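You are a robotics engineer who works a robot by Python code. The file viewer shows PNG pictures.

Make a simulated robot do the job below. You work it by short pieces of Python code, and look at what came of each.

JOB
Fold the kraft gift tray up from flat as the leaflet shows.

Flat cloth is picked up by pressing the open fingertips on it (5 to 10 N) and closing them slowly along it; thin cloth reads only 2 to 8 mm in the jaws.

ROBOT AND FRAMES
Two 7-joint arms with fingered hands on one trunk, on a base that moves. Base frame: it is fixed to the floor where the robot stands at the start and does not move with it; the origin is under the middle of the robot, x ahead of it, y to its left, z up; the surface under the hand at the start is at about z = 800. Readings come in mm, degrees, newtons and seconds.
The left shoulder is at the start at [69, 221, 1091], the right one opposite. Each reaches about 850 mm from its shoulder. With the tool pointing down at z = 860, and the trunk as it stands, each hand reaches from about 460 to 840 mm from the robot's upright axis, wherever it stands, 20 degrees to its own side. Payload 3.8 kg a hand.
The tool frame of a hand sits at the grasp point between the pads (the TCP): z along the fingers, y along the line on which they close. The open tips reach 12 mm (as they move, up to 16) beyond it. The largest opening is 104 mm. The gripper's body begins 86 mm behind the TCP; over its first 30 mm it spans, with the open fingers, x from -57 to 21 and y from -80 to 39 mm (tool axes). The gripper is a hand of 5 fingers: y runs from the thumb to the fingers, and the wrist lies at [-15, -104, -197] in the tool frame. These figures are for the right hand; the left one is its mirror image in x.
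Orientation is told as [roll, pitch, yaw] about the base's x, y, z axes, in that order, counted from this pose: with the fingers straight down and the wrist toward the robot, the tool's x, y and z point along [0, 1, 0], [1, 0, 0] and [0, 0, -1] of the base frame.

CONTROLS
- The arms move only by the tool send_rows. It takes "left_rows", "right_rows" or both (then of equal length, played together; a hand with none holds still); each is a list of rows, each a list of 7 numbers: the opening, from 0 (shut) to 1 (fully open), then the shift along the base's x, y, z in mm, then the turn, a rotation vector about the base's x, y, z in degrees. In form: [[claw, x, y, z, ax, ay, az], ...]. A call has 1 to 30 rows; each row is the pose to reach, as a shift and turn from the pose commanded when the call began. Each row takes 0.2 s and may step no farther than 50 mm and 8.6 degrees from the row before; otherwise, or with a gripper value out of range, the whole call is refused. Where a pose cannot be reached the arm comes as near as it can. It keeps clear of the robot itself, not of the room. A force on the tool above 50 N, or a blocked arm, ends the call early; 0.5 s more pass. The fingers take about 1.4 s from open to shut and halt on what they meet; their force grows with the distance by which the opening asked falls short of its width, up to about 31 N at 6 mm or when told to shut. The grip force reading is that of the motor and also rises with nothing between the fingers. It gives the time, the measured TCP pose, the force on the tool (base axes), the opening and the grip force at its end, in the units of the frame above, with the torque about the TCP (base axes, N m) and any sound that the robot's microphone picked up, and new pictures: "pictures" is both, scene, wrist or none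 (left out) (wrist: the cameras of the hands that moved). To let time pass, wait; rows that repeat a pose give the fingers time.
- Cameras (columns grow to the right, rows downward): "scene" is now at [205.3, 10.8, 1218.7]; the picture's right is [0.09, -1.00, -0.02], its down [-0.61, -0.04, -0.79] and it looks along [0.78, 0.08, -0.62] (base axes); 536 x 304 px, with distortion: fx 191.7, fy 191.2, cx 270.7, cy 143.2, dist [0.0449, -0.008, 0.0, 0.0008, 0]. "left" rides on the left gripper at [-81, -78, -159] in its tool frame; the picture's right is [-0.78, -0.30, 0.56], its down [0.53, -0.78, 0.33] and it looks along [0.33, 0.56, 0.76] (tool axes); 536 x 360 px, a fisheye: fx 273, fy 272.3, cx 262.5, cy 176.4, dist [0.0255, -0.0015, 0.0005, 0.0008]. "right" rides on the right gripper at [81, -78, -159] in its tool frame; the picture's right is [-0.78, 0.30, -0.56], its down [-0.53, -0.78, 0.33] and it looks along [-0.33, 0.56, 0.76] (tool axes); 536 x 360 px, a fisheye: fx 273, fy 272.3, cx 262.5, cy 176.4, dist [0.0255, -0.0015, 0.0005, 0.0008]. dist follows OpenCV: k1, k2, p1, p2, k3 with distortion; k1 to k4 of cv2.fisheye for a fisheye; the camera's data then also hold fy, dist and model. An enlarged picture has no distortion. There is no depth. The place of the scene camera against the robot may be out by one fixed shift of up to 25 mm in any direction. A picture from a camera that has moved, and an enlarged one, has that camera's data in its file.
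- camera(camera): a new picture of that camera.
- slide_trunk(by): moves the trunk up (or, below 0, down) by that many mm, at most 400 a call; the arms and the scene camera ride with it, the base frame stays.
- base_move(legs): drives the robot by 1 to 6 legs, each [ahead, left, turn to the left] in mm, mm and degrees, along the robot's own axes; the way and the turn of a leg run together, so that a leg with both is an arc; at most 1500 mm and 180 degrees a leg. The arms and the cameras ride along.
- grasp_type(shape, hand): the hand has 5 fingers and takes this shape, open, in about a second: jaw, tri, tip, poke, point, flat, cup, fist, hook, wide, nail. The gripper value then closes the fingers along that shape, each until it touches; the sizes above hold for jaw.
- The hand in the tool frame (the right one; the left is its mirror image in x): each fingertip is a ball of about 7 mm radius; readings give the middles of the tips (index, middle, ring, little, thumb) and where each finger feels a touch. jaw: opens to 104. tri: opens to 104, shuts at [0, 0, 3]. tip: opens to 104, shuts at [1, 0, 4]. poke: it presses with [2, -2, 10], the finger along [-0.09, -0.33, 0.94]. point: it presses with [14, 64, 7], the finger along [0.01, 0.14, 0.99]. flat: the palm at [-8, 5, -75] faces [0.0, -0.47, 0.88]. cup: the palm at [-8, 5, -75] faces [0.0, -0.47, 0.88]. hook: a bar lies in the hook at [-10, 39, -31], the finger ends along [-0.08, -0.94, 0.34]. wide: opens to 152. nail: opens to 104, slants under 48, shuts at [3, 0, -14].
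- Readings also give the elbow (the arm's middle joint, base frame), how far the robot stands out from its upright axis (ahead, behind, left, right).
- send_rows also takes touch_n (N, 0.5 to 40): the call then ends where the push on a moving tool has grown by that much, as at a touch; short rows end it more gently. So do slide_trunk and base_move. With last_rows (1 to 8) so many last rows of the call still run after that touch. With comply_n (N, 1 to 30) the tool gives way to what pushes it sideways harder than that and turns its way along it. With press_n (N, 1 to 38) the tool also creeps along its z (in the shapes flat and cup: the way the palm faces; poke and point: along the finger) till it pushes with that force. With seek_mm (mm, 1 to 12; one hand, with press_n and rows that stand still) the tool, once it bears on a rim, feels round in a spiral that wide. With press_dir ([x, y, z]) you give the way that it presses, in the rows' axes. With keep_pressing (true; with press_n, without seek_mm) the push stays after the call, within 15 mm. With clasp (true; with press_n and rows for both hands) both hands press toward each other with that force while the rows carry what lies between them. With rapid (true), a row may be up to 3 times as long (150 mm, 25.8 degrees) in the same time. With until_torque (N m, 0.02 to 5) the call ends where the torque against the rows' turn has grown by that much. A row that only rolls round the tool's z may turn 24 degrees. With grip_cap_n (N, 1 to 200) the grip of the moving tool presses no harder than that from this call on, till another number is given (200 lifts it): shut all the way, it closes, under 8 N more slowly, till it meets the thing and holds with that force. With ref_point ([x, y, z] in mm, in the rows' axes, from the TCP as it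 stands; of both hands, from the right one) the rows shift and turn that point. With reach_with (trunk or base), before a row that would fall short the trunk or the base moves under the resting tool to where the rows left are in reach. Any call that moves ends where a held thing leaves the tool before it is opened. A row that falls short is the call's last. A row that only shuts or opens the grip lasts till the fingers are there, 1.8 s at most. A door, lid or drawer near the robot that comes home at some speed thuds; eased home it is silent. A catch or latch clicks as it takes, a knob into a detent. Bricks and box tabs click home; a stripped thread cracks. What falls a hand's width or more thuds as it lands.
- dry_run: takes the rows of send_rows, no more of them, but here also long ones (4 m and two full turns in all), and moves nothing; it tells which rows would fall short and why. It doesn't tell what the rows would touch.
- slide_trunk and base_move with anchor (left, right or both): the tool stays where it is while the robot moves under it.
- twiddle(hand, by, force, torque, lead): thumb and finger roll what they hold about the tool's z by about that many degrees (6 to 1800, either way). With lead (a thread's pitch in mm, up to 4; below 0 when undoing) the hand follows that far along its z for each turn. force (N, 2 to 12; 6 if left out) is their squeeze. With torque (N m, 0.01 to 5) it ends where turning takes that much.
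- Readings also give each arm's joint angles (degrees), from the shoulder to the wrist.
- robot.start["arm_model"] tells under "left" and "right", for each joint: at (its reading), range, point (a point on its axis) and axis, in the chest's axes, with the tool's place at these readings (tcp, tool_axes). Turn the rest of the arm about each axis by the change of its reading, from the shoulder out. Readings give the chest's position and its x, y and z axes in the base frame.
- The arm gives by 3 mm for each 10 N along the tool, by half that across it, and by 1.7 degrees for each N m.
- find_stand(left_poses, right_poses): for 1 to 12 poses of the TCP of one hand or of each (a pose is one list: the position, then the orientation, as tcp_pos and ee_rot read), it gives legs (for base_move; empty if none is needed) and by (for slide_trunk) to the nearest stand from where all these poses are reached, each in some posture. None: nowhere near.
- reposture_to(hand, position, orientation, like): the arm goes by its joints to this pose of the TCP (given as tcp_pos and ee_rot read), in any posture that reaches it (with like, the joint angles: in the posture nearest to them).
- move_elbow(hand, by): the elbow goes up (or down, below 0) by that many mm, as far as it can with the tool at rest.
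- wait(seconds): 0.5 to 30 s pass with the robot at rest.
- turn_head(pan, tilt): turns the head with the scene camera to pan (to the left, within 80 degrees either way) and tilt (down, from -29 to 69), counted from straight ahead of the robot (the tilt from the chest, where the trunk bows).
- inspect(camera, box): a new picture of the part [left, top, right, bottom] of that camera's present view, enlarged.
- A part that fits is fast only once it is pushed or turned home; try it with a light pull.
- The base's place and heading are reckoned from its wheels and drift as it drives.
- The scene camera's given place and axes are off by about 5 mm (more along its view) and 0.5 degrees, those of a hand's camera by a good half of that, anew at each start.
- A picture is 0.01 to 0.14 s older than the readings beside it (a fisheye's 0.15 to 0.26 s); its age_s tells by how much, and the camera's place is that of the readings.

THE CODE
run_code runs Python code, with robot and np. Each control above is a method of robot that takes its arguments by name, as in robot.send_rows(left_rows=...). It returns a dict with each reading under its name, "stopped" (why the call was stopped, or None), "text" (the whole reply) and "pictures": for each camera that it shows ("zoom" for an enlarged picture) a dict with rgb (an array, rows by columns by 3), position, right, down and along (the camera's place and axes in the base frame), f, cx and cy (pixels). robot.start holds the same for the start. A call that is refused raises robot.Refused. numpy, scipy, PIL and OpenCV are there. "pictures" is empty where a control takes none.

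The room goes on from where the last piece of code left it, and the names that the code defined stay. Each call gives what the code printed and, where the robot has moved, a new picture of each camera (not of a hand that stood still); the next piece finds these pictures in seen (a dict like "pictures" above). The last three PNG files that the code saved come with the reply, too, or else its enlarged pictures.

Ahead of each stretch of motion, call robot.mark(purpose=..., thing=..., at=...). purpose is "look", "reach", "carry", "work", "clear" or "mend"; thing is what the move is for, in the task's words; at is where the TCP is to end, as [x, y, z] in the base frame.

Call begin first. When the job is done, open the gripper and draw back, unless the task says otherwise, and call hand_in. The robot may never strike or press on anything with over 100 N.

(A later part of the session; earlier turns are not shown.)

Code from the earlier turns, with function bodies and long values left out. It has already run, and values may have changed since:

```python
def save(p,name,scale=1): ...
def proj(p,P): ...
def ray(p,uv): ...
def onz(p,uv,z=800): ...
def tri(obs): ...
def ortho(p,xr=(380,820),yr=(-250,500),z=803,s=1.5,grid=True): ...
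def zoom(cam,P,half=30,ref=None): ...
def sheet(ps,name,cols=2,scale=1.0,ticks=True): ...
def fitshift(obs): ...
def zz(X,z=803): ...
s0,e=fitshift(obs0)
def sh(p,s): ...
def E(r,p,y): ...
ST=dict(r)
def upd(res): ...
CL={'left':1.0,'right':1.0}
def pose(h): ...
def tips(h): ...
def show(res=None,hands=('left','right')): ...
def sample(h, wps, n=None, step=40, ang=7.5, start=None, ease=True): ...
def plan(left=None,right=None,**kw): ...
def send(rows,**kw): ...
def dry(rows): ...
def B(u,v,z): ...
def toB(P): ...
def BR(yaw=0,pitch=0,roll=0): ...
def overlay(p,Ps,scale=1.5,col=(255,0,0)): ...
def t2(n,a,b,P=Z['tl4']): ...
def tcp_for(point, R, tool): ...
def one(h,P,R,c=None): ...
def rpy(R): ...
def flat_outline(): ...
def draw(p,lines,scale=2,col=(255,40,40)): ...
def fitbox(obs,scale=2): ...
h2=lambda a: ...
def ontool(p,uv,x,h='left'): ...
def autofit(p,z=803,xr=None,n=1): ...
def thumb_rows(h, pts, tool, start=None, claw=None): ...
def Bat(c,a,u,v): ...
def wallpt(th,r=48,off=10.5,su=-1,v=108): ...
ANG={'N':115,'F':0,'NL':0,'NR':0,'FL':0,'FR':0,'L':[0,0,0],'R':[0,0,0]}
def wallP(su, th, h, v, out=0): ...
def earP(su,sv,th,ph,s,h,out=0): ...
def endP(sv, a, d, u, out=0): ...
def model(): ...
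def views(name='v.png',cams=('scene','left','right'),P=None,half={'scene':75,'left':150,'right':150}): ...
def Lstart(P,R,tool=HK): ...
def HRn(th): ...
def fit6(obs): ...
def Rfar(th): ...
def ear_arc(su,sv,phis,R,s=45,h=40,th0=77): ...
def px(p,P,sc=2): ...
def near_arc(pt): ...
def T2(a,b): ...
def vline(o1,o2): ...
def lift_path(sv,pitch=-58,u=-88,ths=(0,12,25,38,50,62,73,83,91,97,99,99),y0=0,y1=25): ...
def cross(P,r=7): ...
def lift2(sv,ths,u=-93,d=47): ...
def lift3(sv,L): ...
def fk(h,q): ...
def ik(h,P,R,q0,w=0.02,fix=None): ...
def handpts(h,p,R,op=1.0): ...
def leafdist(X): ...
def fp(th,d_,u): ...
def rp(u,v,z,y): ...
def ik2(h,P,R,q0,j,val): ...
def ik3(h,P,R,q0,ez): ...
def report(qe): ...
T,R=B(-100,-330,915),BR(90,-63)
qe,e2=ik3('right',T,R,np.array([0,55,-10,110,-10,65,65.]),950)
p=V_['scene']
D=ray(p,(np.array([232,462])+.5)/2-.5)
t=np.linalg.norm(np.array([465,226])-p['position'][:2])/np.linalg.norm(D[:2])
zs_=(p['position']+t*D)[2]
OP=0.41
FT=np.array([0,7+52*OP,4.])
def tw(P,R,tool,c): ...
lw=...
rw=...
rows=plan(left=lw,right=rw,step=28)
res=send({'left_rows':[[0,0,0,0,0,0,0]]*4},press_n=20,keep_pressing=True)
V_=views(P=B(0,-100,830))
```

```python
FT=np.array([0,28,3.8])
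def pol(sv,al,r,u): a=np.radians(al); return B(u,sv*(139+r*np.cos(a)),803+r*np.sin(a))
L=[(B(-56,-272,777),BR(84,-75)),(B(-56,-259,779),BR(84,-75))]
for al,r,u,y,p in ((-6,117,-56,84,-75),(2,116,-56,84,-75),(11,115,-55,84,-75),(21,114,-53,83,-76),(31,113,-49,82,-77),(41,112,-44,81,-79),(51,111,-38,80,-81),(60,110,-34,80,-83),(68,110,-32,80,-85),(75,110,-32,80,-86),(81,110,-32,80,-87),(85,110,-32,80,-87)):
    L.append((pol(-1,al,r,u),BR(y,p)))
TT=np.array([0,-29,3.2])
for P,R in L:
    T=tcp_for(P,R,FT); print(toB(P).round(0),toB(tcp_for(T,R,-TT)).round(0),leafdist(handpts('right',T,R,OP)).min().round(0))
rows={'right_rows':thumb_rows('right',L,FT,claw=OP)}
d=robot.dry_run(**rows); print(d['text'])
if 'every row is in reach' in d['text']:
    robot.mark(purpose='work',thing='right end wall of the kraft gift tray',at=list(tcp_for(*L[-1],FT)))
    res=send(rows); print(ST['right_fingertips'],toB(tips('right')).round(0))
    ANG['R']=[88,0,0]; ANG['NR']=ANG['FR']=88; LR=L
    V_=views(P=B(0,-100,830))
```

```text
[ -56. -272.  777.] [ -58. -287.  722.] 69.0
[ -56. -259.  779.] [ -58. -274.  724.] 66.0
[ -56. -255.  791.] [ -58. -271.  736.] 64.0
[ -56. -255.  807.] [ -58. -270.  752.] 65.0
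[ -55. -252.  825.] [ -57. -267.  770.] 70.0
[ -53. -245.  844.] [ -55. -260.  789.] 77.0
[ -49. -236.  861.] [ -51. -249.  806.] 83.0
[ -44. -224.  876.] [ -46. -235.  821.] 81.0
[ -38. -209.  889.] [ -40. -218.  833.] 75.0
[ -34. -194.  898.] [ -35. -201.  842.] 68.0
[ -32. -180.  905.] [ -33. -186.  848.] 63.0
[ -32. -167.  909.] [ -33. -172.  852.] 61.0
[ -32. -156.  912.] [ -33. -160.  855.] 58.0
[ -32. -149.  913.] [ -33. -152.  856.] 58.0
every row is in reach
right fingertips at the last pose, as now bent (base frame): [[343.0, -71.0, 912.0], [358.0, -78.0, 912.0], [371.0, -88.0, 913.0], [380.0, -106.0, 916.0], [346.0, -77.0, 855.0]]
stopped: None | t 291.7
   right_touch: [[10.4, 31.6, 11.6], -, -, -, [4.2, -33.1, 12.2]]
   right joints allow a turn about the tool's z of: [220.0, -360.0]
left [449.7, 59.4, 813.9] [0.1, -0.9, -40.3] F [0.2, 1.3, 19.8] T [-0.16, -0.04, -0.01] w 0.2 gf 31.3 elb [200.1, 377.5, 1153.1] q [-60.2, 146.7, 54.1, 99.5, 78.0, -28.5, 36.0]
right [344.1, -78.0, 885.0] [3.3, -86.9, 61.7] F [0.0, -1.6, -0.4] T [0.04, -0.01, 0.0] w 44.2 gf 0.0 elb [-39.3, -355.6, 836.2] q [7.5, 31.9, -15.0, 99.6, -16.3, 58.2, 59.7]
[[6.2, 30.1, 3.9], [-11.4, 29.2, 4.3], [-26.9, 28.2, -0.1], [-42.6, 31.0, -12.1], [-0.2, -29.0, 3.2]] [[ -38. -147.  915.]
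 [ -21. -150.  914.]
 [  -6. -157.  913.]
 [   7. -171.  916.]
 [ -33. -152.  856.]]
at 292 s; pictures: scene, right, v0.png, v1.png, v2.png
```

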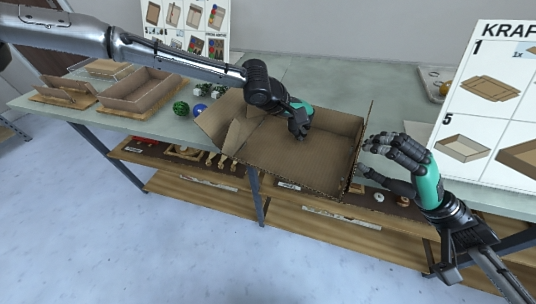

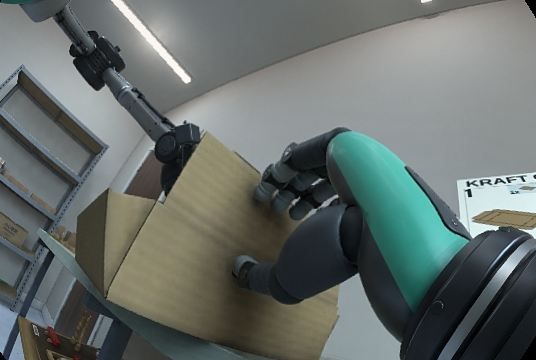

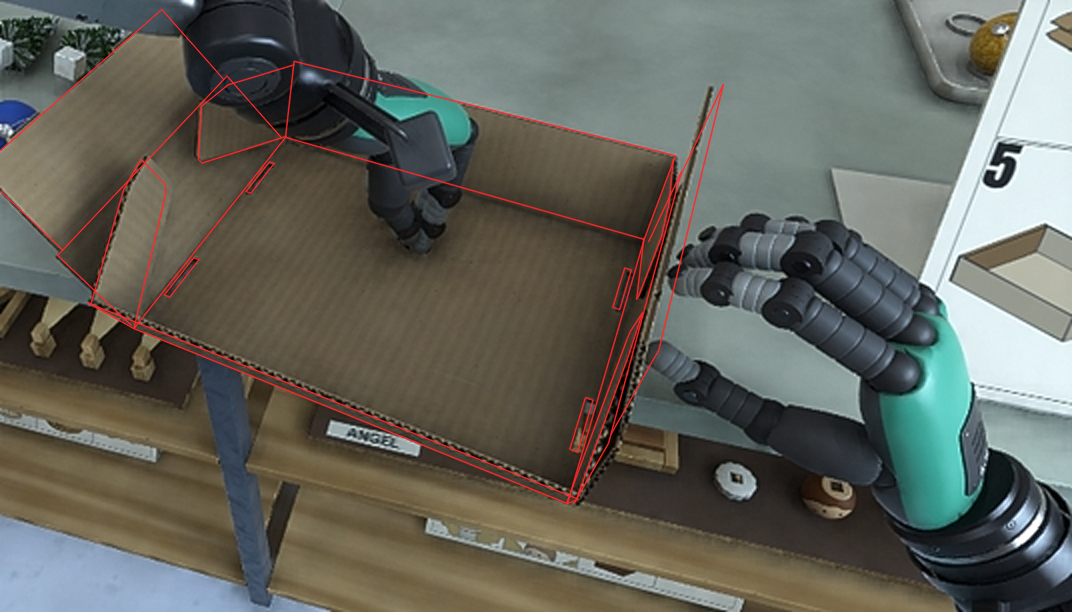

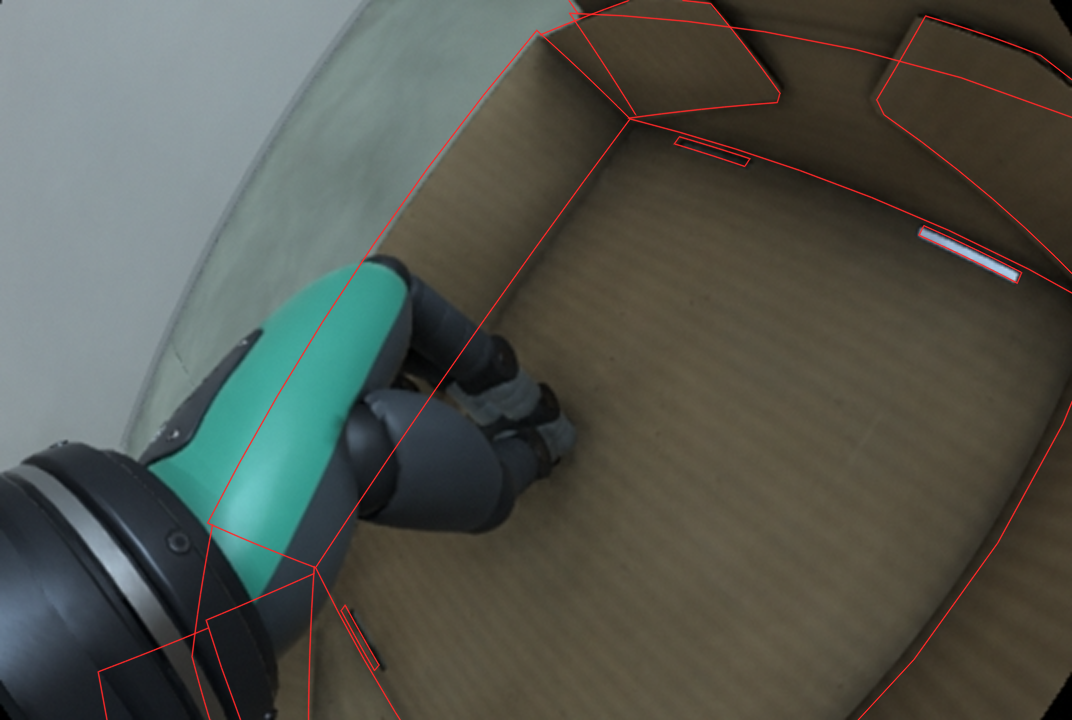

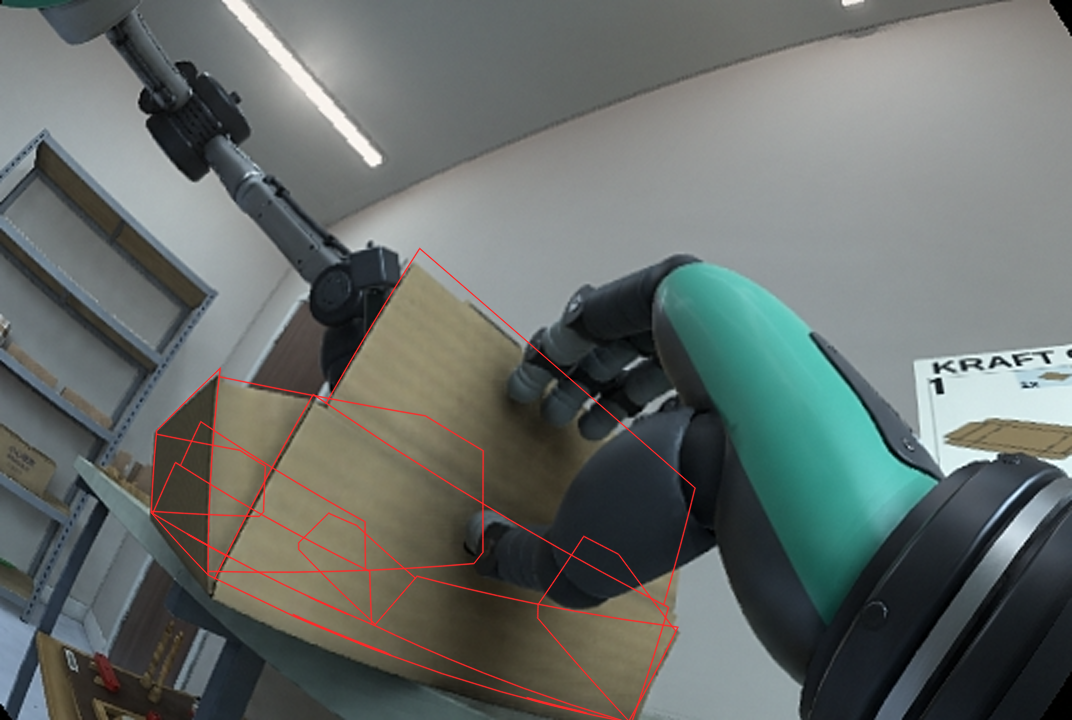

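```python
def roll(sv,items,u=-32):
    # items: (pitch, yaw, thumb v, thumb z)
    return [(B(u,sv*v,z_),BR(-sv*y,-p)) for p,y,v,z_ in items]
st=(tcp_for(*LR[-1],FT),LR[-1][1])
r1=roll(-1,((82,81,151.5,855),(75,82,151.3,855),(67,84,151,855),(59,86,150.5,855),(51,88,150,855),(43,89,149.5,855),(35,90,149.5,854.5),(28,90,149.5,854),(23,90,149.5,854)))
rows={'right_rows':thumb_rows('right',r1,TT,start=st,claw=OP)}
d=robot.dry_run(**rows); print(d['text'])
if 'every row is in reach' in d['text']:
    robot.mark(purpose='work',thing='right inner wall of the kraft gift tray',at=list(tcp_for(*r1[-1],TT)))
    res=send(rows); print(ST['right_fingertips'],toB(tips('right')).round(0))
    ANG['R']=[90,50,45]; ANG['NR']=ANG['FR']=95; ANG.update(N=85,F=85)
    V_=views(P=B(0,-100,830))
```

```text
every row is in reach
right fingertips at the last pose, as now bent (base frame): [[356.0, -20.0, 876.0], [372.0, -25.0, 876.0], [387.0, -31.0, 879.0], [402.0, -38.0, 891.0], [348.0, -74.0, 854.0]]
stopped: None | t 294.0
   right_touch: [[11.2, 30.7, 11.9], [-6.5, 29.3, 11.6], -, -, -]
   right joints allow a turn about the tool's z of: [10.0, -330.0]
left [449.5, 59.5, 814.0] [0.2, -1.0, -40.4] F [0.9, 1.2, 18.8] T [-0.18, -0.04, -0.04] w 0.2 gf 31.0 elb [200.5, 374.3, 1153.1] q [-60.4, 146.7, 54.1, 99.4, 77.9, -28.4, 36.0]
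right [352.7, -50.5, 873.8] [-0.3, -23.5, 74.4] F [-1.4, -1.2, 11.0] T [0.35, -0.05, 0.04] w 42.0 gf 0.0 elb [83.6, -447.7, 1000.9] q [63.4, 61.7, -60.1, 115.7, -72.4, 40.6, 138.5]
[[6.9, 29.4, 4.2], [-9.8, 29.8, 3.7], [-26.9, 28.2, -0.1], [-42.6, 31.0, -12.1], [-0.2, -28.9, 4.1]] [[ -39.  -96.  882.]
 [ -22.  -96.  882.]
 [  -5.  -99.  885.]
 [  11. -102.  897.]
 [ -32. -150.  859.]]
at 294 s; pictures: scene, right, v0.png, v1.png, v2.png
```

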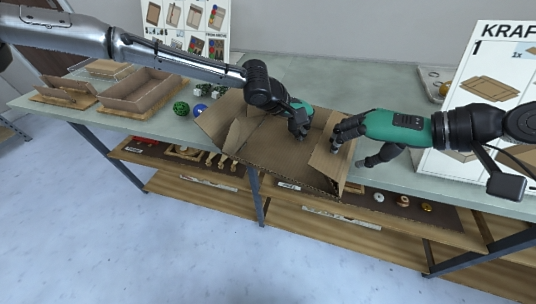

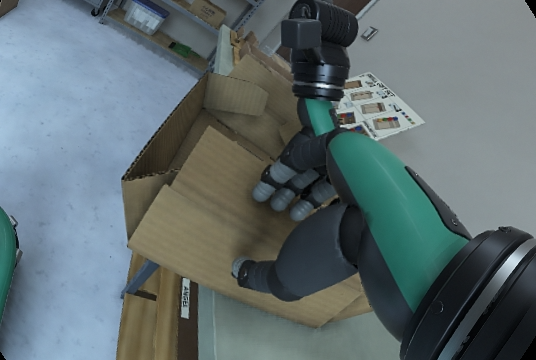

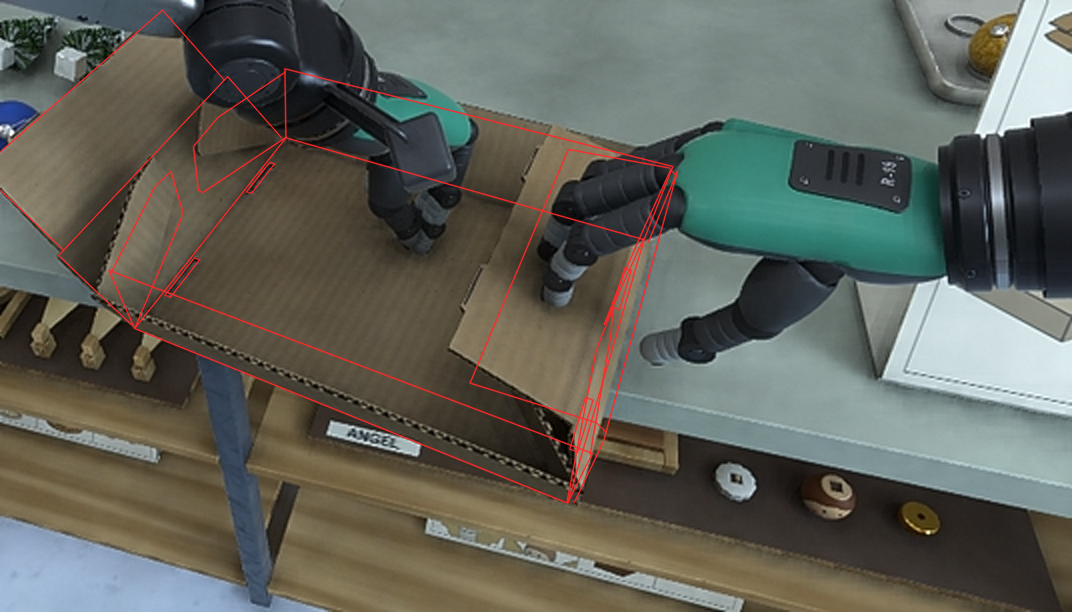

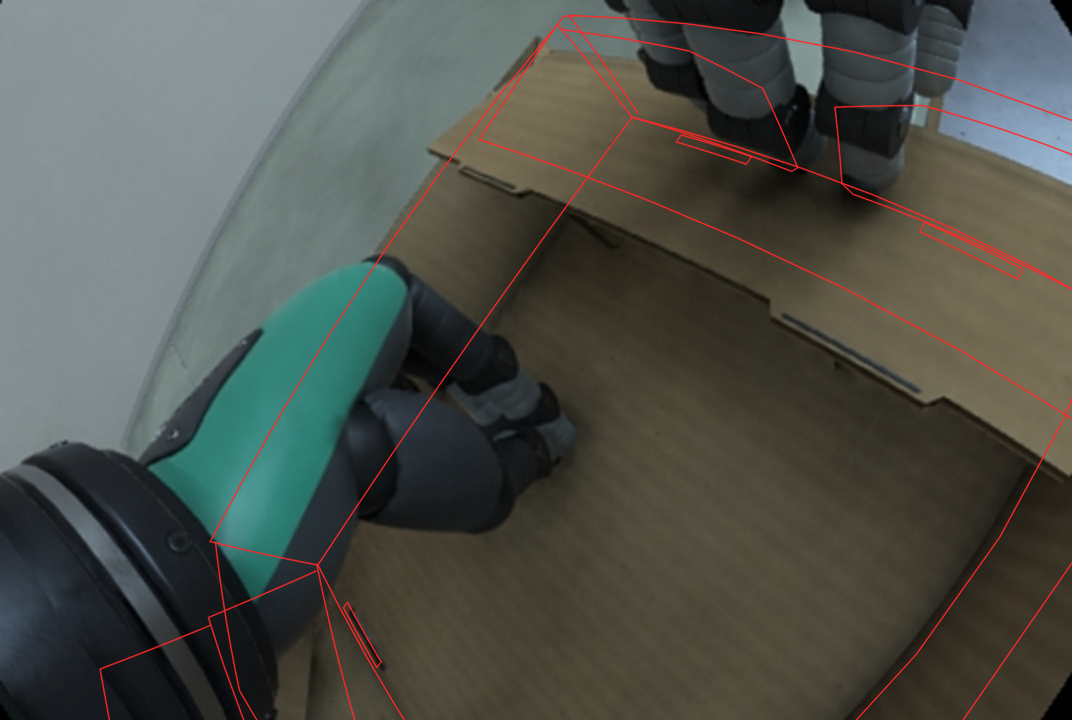

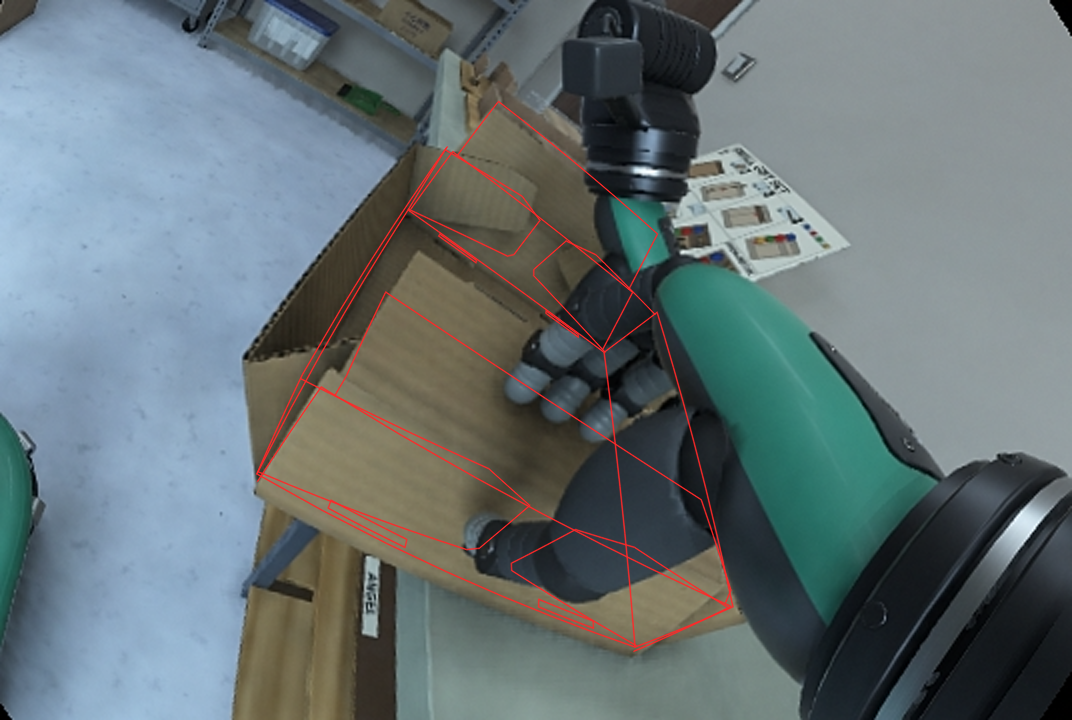

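```python
sc,lf,rt=V_['scene'],V_['left'],V_['right']
def uvp(a): return (np.array(a)+.5)/2-.5
def t2(*o): X,e=tri([(p,uvp(a)) for p,a in o]); return toB(X).round(1),np.round(e,1)
print('tip near',t2((sc,(449,346)),(rt,(418,252)),(lf,(1068,478))))
print('tip far',t2((sc,(555,124)),(lf,(428,150))))
print('H1 near',t2((sc,(571,428)),(rt,(331,369))))
print('nearwall corner',t2((sc,(583,495)),(rt,(245,358))))
z1=sh(zoom('scene',B(-60,-120,850),half=28),s0); save(z1,'v0.png',2)
z2=zoom('right',B(-90,-115,850),half=80); save(z2,'v1.png',2)
z3=zoom('left',B(0,-100,850),half=80); save(z3,'v2.png',2)
```

```text
tip near (array([-95.4, -59.7, 882. ]), array([1.5, 1. , 1.1]))
tip far (array([111.5, -60.7, 872. ]), array([0.4, 0.4]))
H1 near (array([-101.4, -124.8,  862.2]), array([1.1, 1.1]))
nearwall corner (array([-128.1, -137.6,  856.9]), array([0.3, 0.3]))
at 294 s; pictures: v0.png, v1.png, v2.png
```

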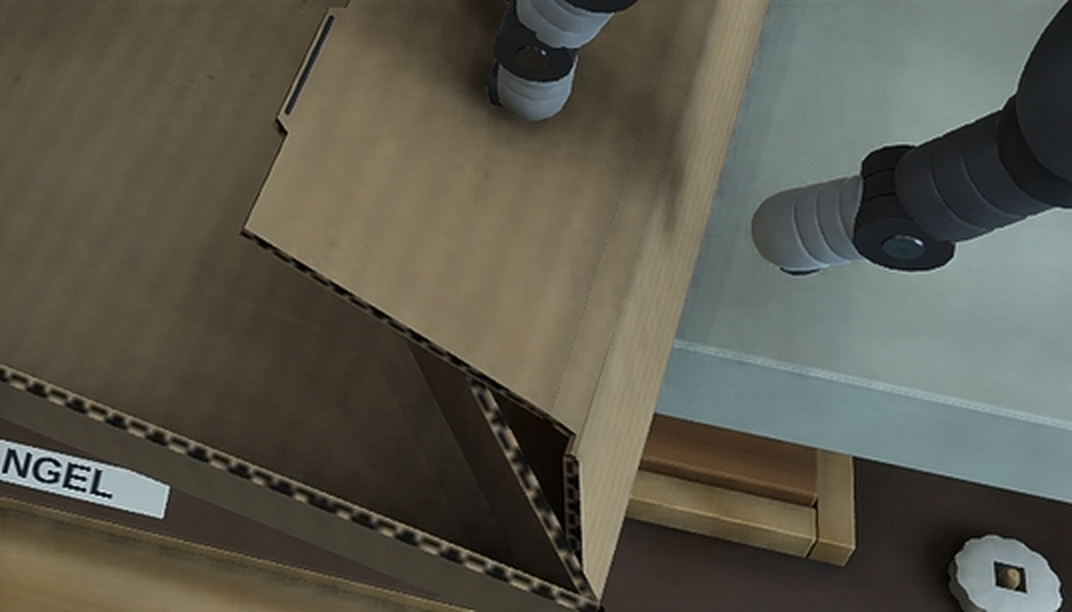

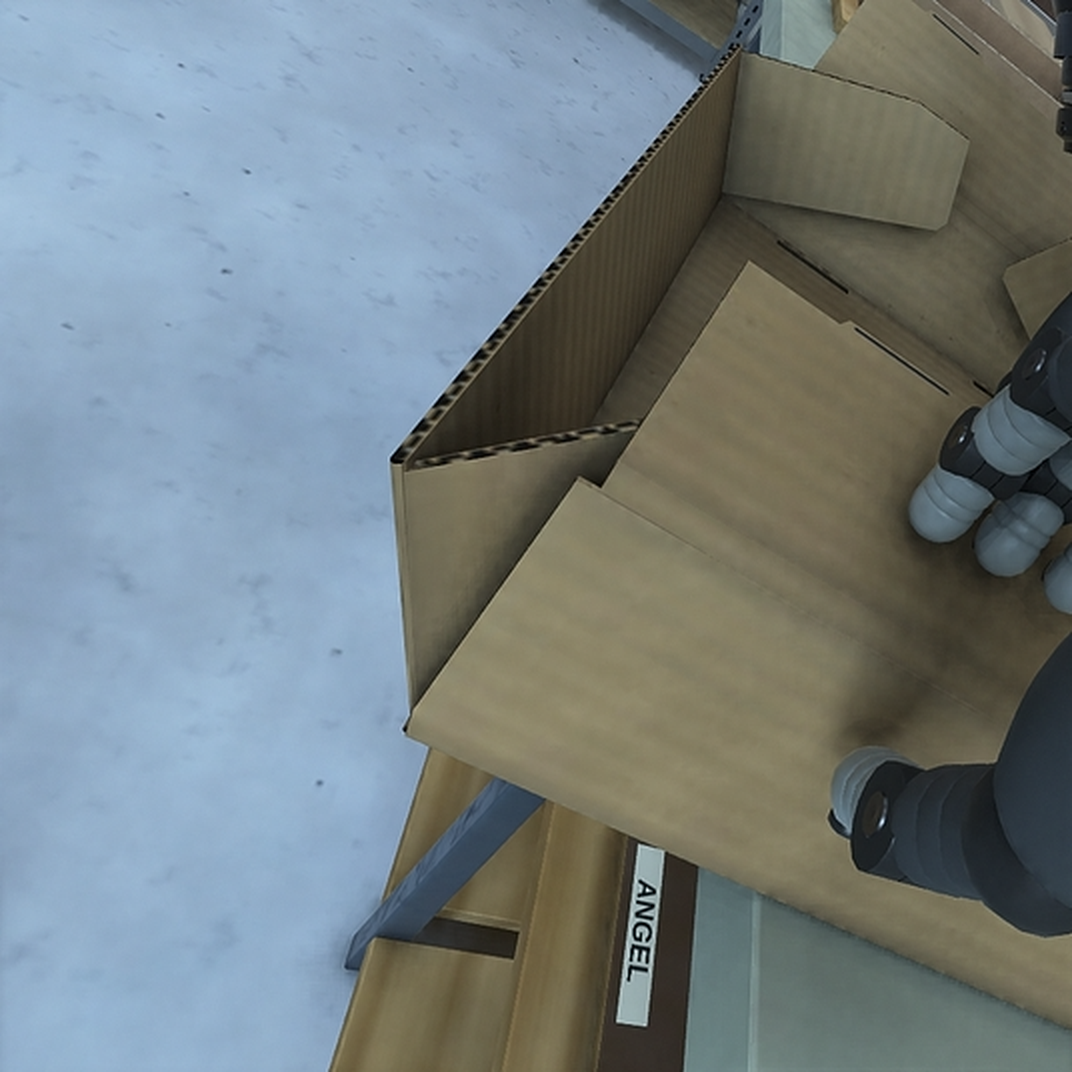

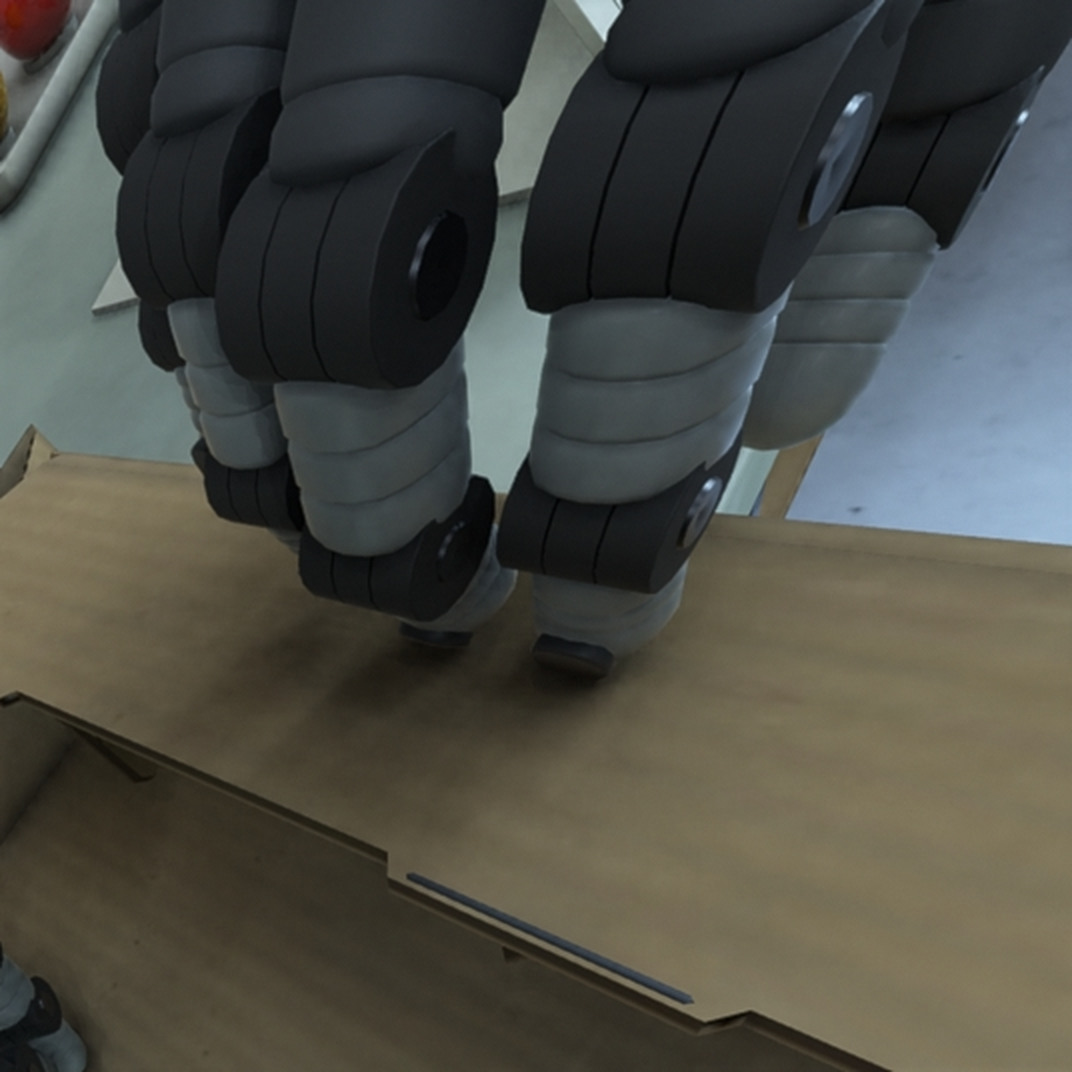

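```python
def FTo(op): return np.array([0,7+52*op,3.8])
def frow(h,sv,items,start,u=-32):
    # items: (finger v, finger z, pitch, opening[, yaw])
    p0,Q0=start; out=[]
    for it in items:
        v,z_,p,op=it[:4]; R=BR(-sv*(it[4] if len(it)>4 else 90),p); T=tcp_for(B(u,sv*v,z_),R,FTo(op))
        out.append([op,*(T-p0),*np.degrees((R*Q0.inv()).as_rotvec())])
    return out,(T,R)
st=(tcp_for(*r1[-1],TT),r1[-1][1])
rw_,st2=frow('right',-1,((99,884,-24,OP),(100,893,-26,0.45),(98,900,-28,0.5),(95,903,-28,0.53),(93,903,-28,0.53)),st)
robot.mark(purpose='mend',thing='right inner wall of the kraft gift tray',at=list(st2[0]))
res=send({'right_rows':rw_}); print(ST['right_fingertips'],toB(tips('right')).round(0))
ANG.update(N=68,F=70,NR=110,FR=110); ANG['R']=[93,27,22]
V_=views(P=B(0,-100,830))
```

```text
stopped: None | t 295.5
   right_touch: [[9.8, 39.8, 11.2], -, -, -, -]
   right joints allow a turn about the tool's z of: [20.0, -320.0]
left [449.7, 59.4, 813.9] [0.2, -0.9, -40.4] F [-0.1, 0.7, 19.4] T [-0.12, -0.01, 0.0] w 0.2 gf 31.0 elb [204.2, 376.5, 1154.5] q [-60.3, 146.7, 54.1, 99.5, 78.0, -28.5, 36.0]
right [353.4, -52.2, 891.1] [-0.1, -28.1, 75.1] F [-0.2, -2.5, 1.6] T [0.06, 0.0, 0.01] w 55.7 gf 0.0 elb [77.6, -452.4, 1003.2] q [60.8, 63.0, -56.5, 116.0, -65.6, 39.6, 132.8]
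[[5.9, 35.9, 4.3], [-11.2, 35.3, 2.6], [-26.8, 34.9, 0.1], [-43.9, 37.0, -12.0], [-0.2, -36.1, 2.6]] [[ -37.  -93.  904.]
 [ -20.  -94.  905.]
 [  -4.  -95.  907.]
 [  13.  -99.  919.]
 [ -31. -157.  872.]]
at 295 s; pictures: scene, right, v0.png, v1.png, v2.png
```

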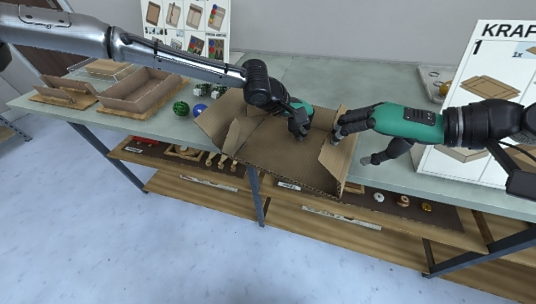

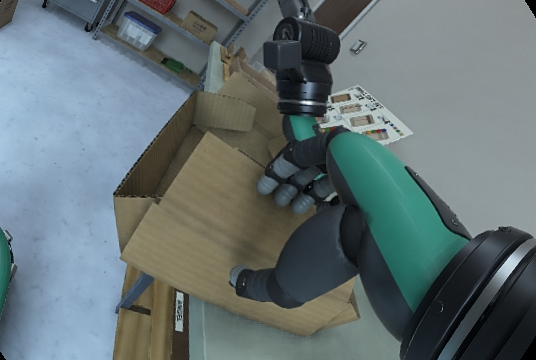

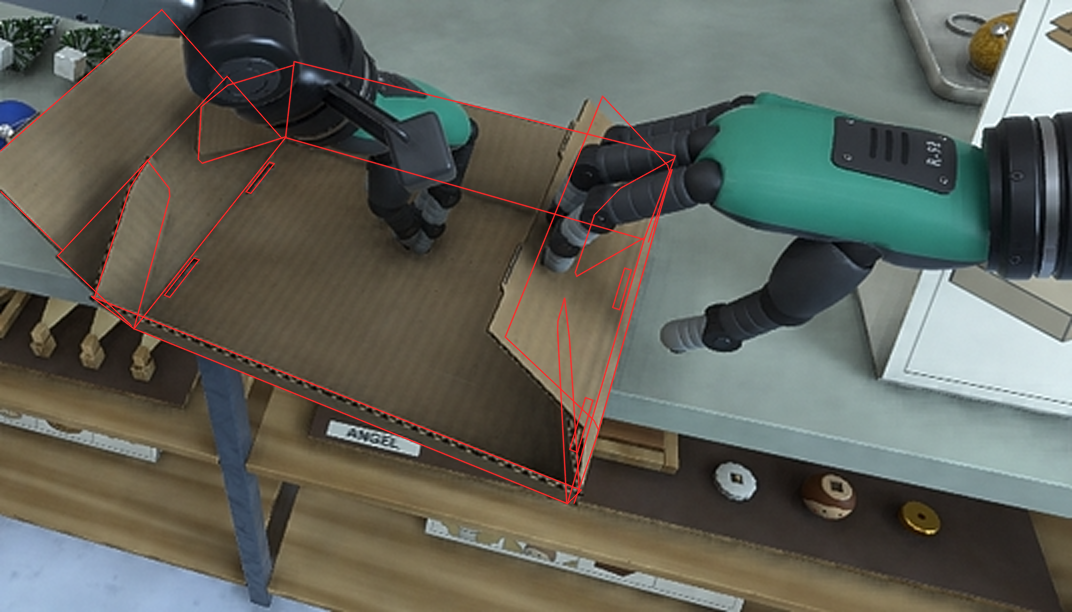

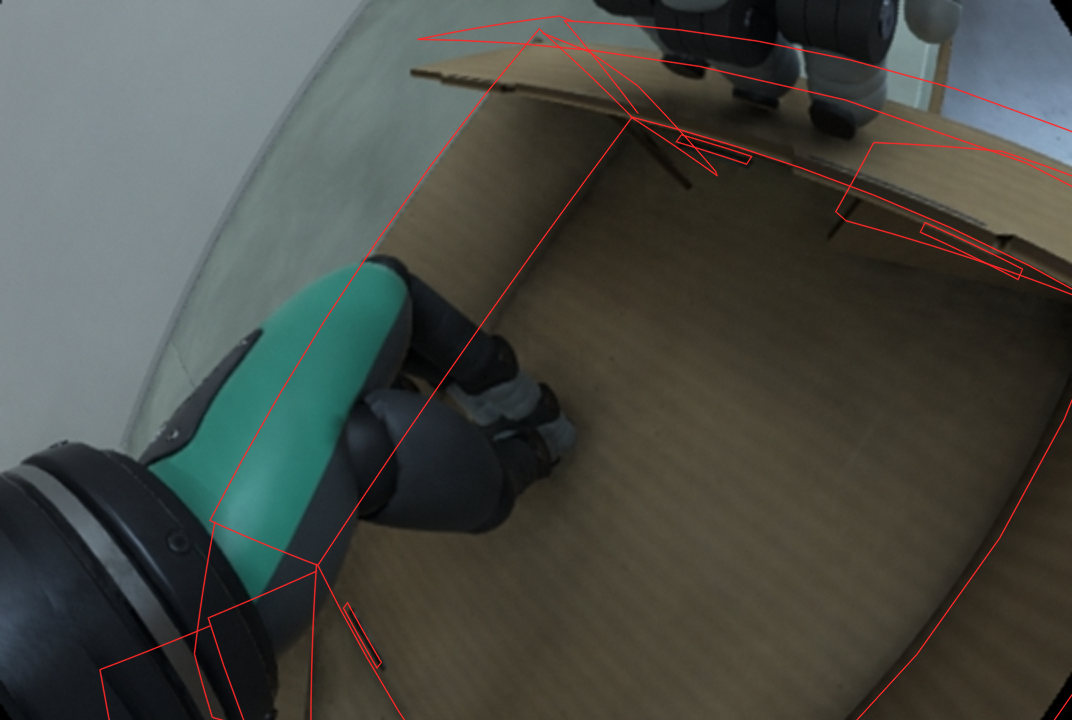

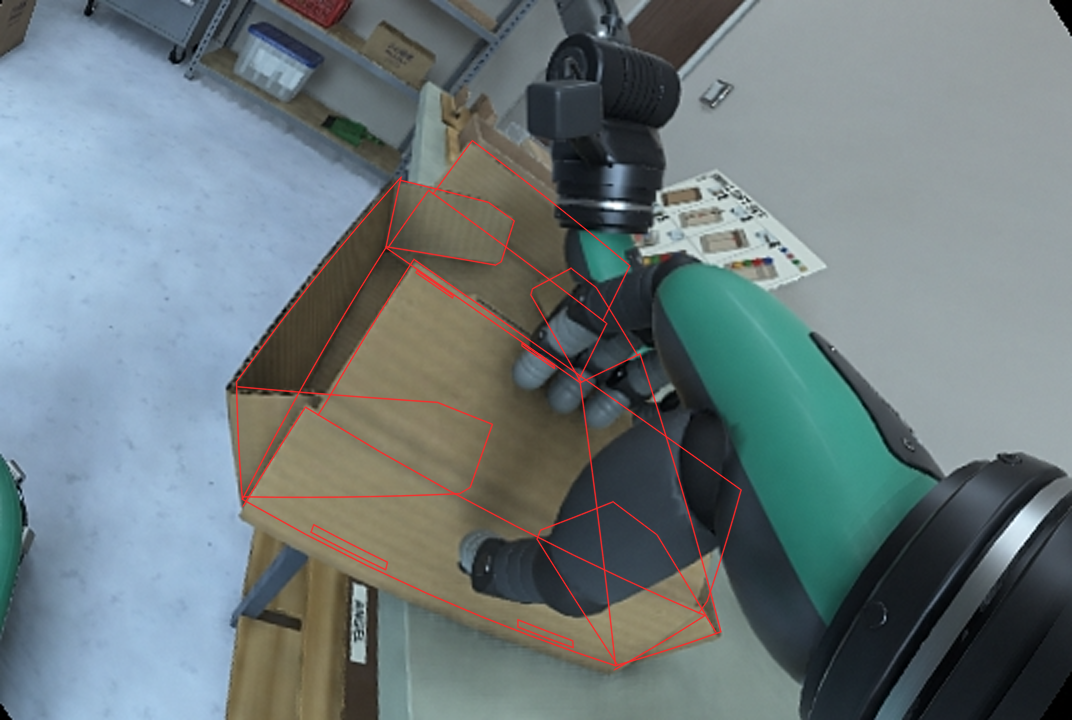

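```python
rw_,st3=frow('right',-1,((97,901,-26,0.53),(103,897,-23,0.53),(108,892,-20,0.53),(110,886,-17,0.53),(109,880,-14,0.53),(107,874,-11,0.53),(106,870,-10,0.53)),st2)
robot.mark(purpose='work',thing='right inner wall of the kraft gift tray',at=list(st3[0]))
res=send({'right_rows':rw_}); print(ST['right_fingertips'],toB(tips('right')).round(0))
ANG.update(N=80,F=80,NR=105,FR=105); ANG['R']=[77,55,48]
V_=views(P=B(0,-100,830))
```

```text
stopped: None | t 297.5
   right_touch: [[9.9, 38.7, 11.5], -, -, -, -]
   right joints allow a turn about the tool's z of: [10.0, -330.0]
left [449.5, 59.5, 813.9] [0.3, -1.0, -40.3] F [1.6, 0.1, 21.9] T [-0.17, -0.06, 0.04] w 0.2 gf 31.0 elb [201.2, 377.3, 1150.9] q [-60.7, 146.4, 54.7, 99.5, 77.5, -28.8, 36.0]
right [349.8, -66.1, 876.1] [-0.1, -11.4, 74.7] F [0.5, -0.7, 16.7] T [0.7, -0.04, 0.02] w 56.4 gf 0.0 elb [106.0, -443.8, 1019.1] q [71.6, 59.3, -62.9, 115.5, -81.7, 52.9, 150.8]
[[6.5, 37.1, 4.4], [-11.2, 35.3, 2.6], [-26.8, 34.9, 0.1], [-43.9, 37.0, -12.0], [-0.2, -36.1, 2.6]] [[ -37. -103.  879.]
 [ -19. -106.  881.]
 [  -4. -107.  883.]
 [  13. -107.  895.]
 [ -31. -176.  866.]]
at 297 s; pictures: scene, right, v0.png, v1.png, v2.png
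```

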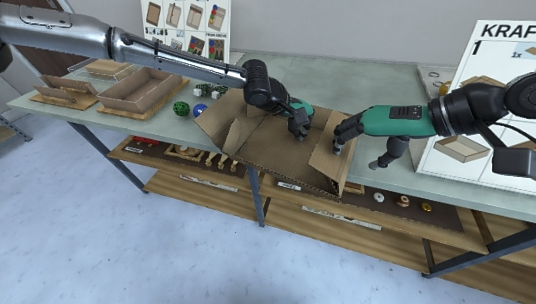

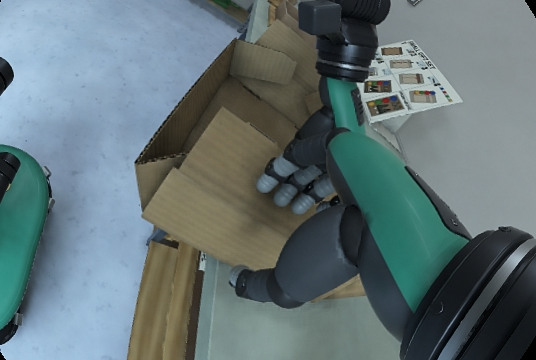

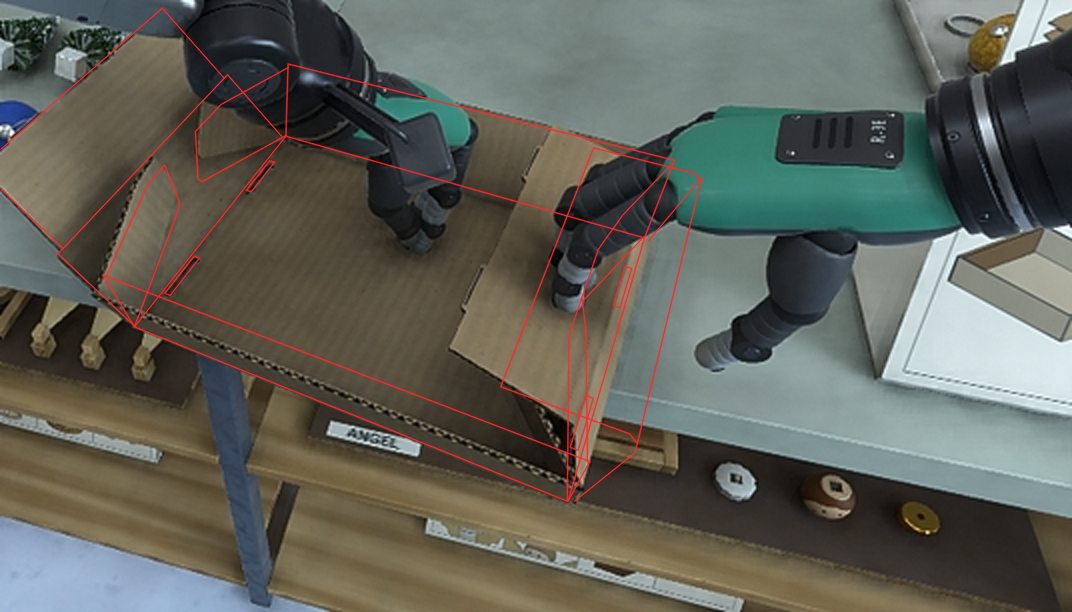

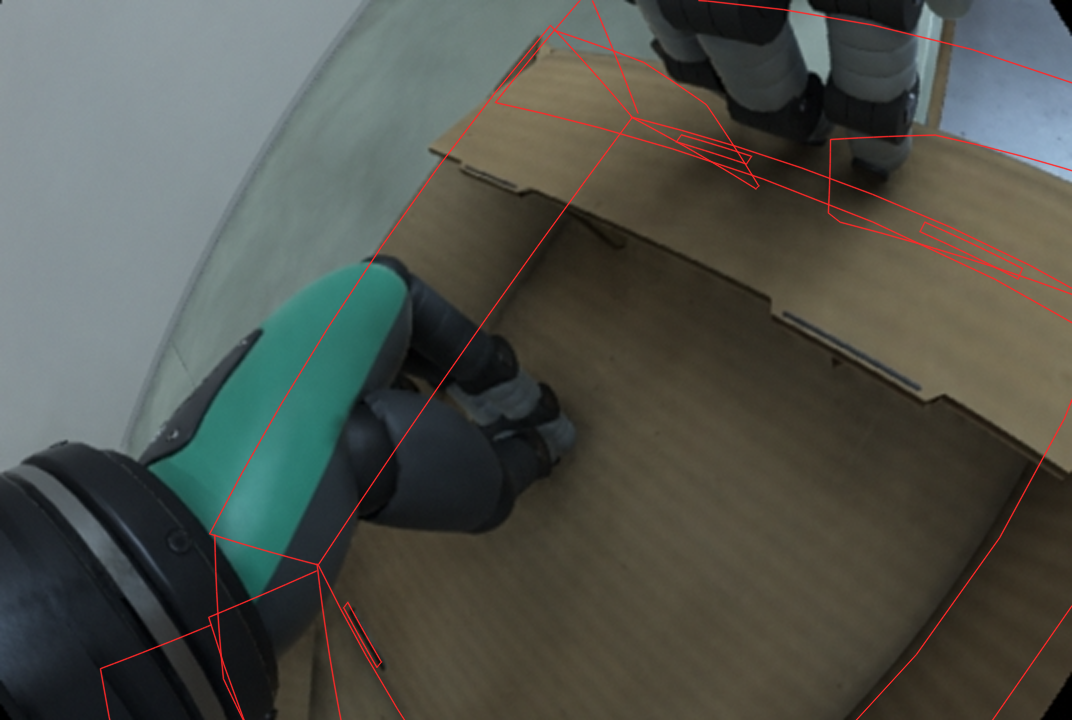

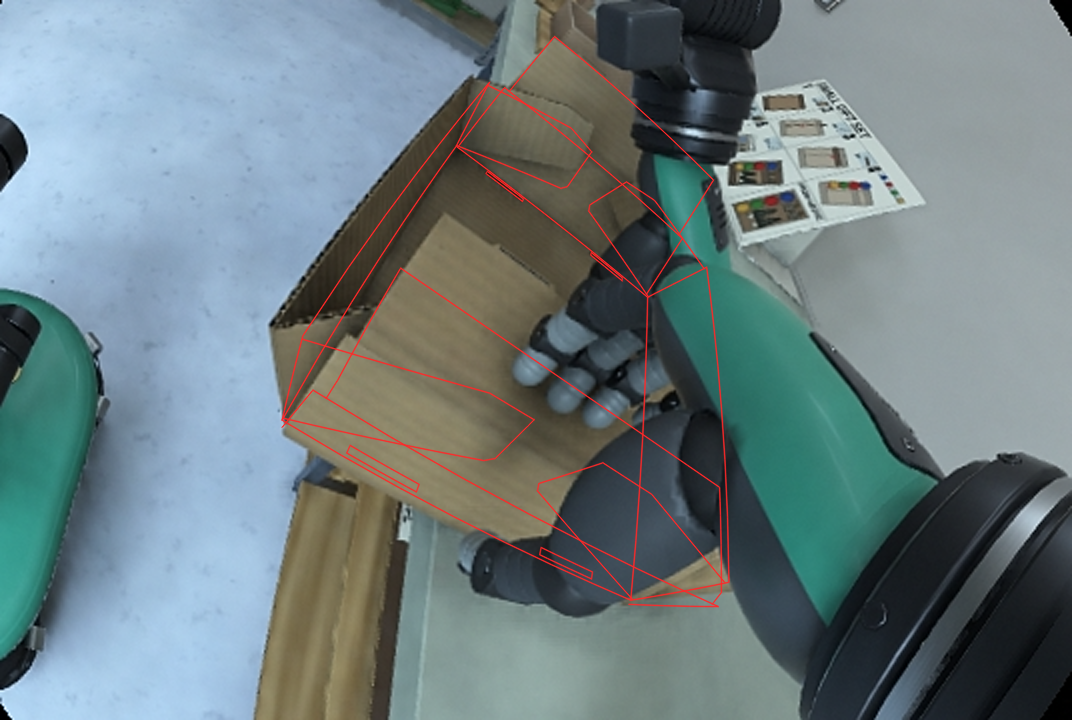

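```python
O2=0.68
rw_,st4=frow('right',-1,((104,884,-13,0.55),(100,895,-19,0.6),(95,902,-27,0.66),(92,904,-35,O2),(92,904,-43,O2),(92,904,-51,O2),(94,904,-57,O2),(101,904,-58,O2),(110,904,-58,O2),(118,903,-57,O2),(122,902,-56,O2)),st3)
d=robot.dry_run(right_rows=rw_); print(d['text'])
if 'every row is in reach' in d['text']:
    robot.mark(purpose='mend',thing='right inner wall of the kraft gift tray',at=list(st4[0]))
    res=send({'right_rows':rw_}); print(ST['right_fingertips'],toB(tips('right')).round(0))
    ANG.update(N=66,F=69,NR=90,FR=90); ANG['R']=[75,36,32]
    V_=views(P=B(0,-100,830))
```

```text
every row is in reach
right fingertips at the last pose, as now bent (base frame): [[349.0, -49.0, 897.0], [364.0, -55.0, 896.0], [379.0, -62.0, 898.0], [392.0, -74.0, 906.0], [343.0, -91.0, 837.0]]
stopped: None | t 300.2
   right_touch: [-, [-8.1, 43.2, 11.9], -, -, -]
   right joints allow a turn about the tool's z of: [200.0, -360.0]
left [449.7, 59.4, 813.9] [0.2, -0.9, -40.4] F [0.3, 0.5, 19.9] T [-0.17, -0.07, -0.02] w 0.2 gf 30.8 elb [200.7, 376.8, 1150.5] q [-60.5, 146.3, 54.8, 99.7, 77.8, -29.0, 35.7]
right [344.7, -74.9, 870.5] [0.5, -56.2, 74.6] F [-0.6, -0.6, 1.0] T [0.05, -0.04, -0.01] w 71.2 gf 0.1 elb [13.8, -442.6, 928.3] q [25.0, 57.1, -31.3, 107.7, -27.0, 43.9, 82.1]
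[[5.4, 43.8, 3.7], [-11.3, 42.8, 3.6], [-26.3, 43.2, 0.0], [-42.2, 45.5, -13.0], [0.2, -43.6, 2.8]] [[ -39. -123.  905.]
 [ -22. -124.  904.]
 [  -7. -126.  906.]
 [   9. -136.  915.]
 [ -34. -172.  833.]]
at 300 s; pictures: scene, right, v0.png, v1.png, v2.png
```

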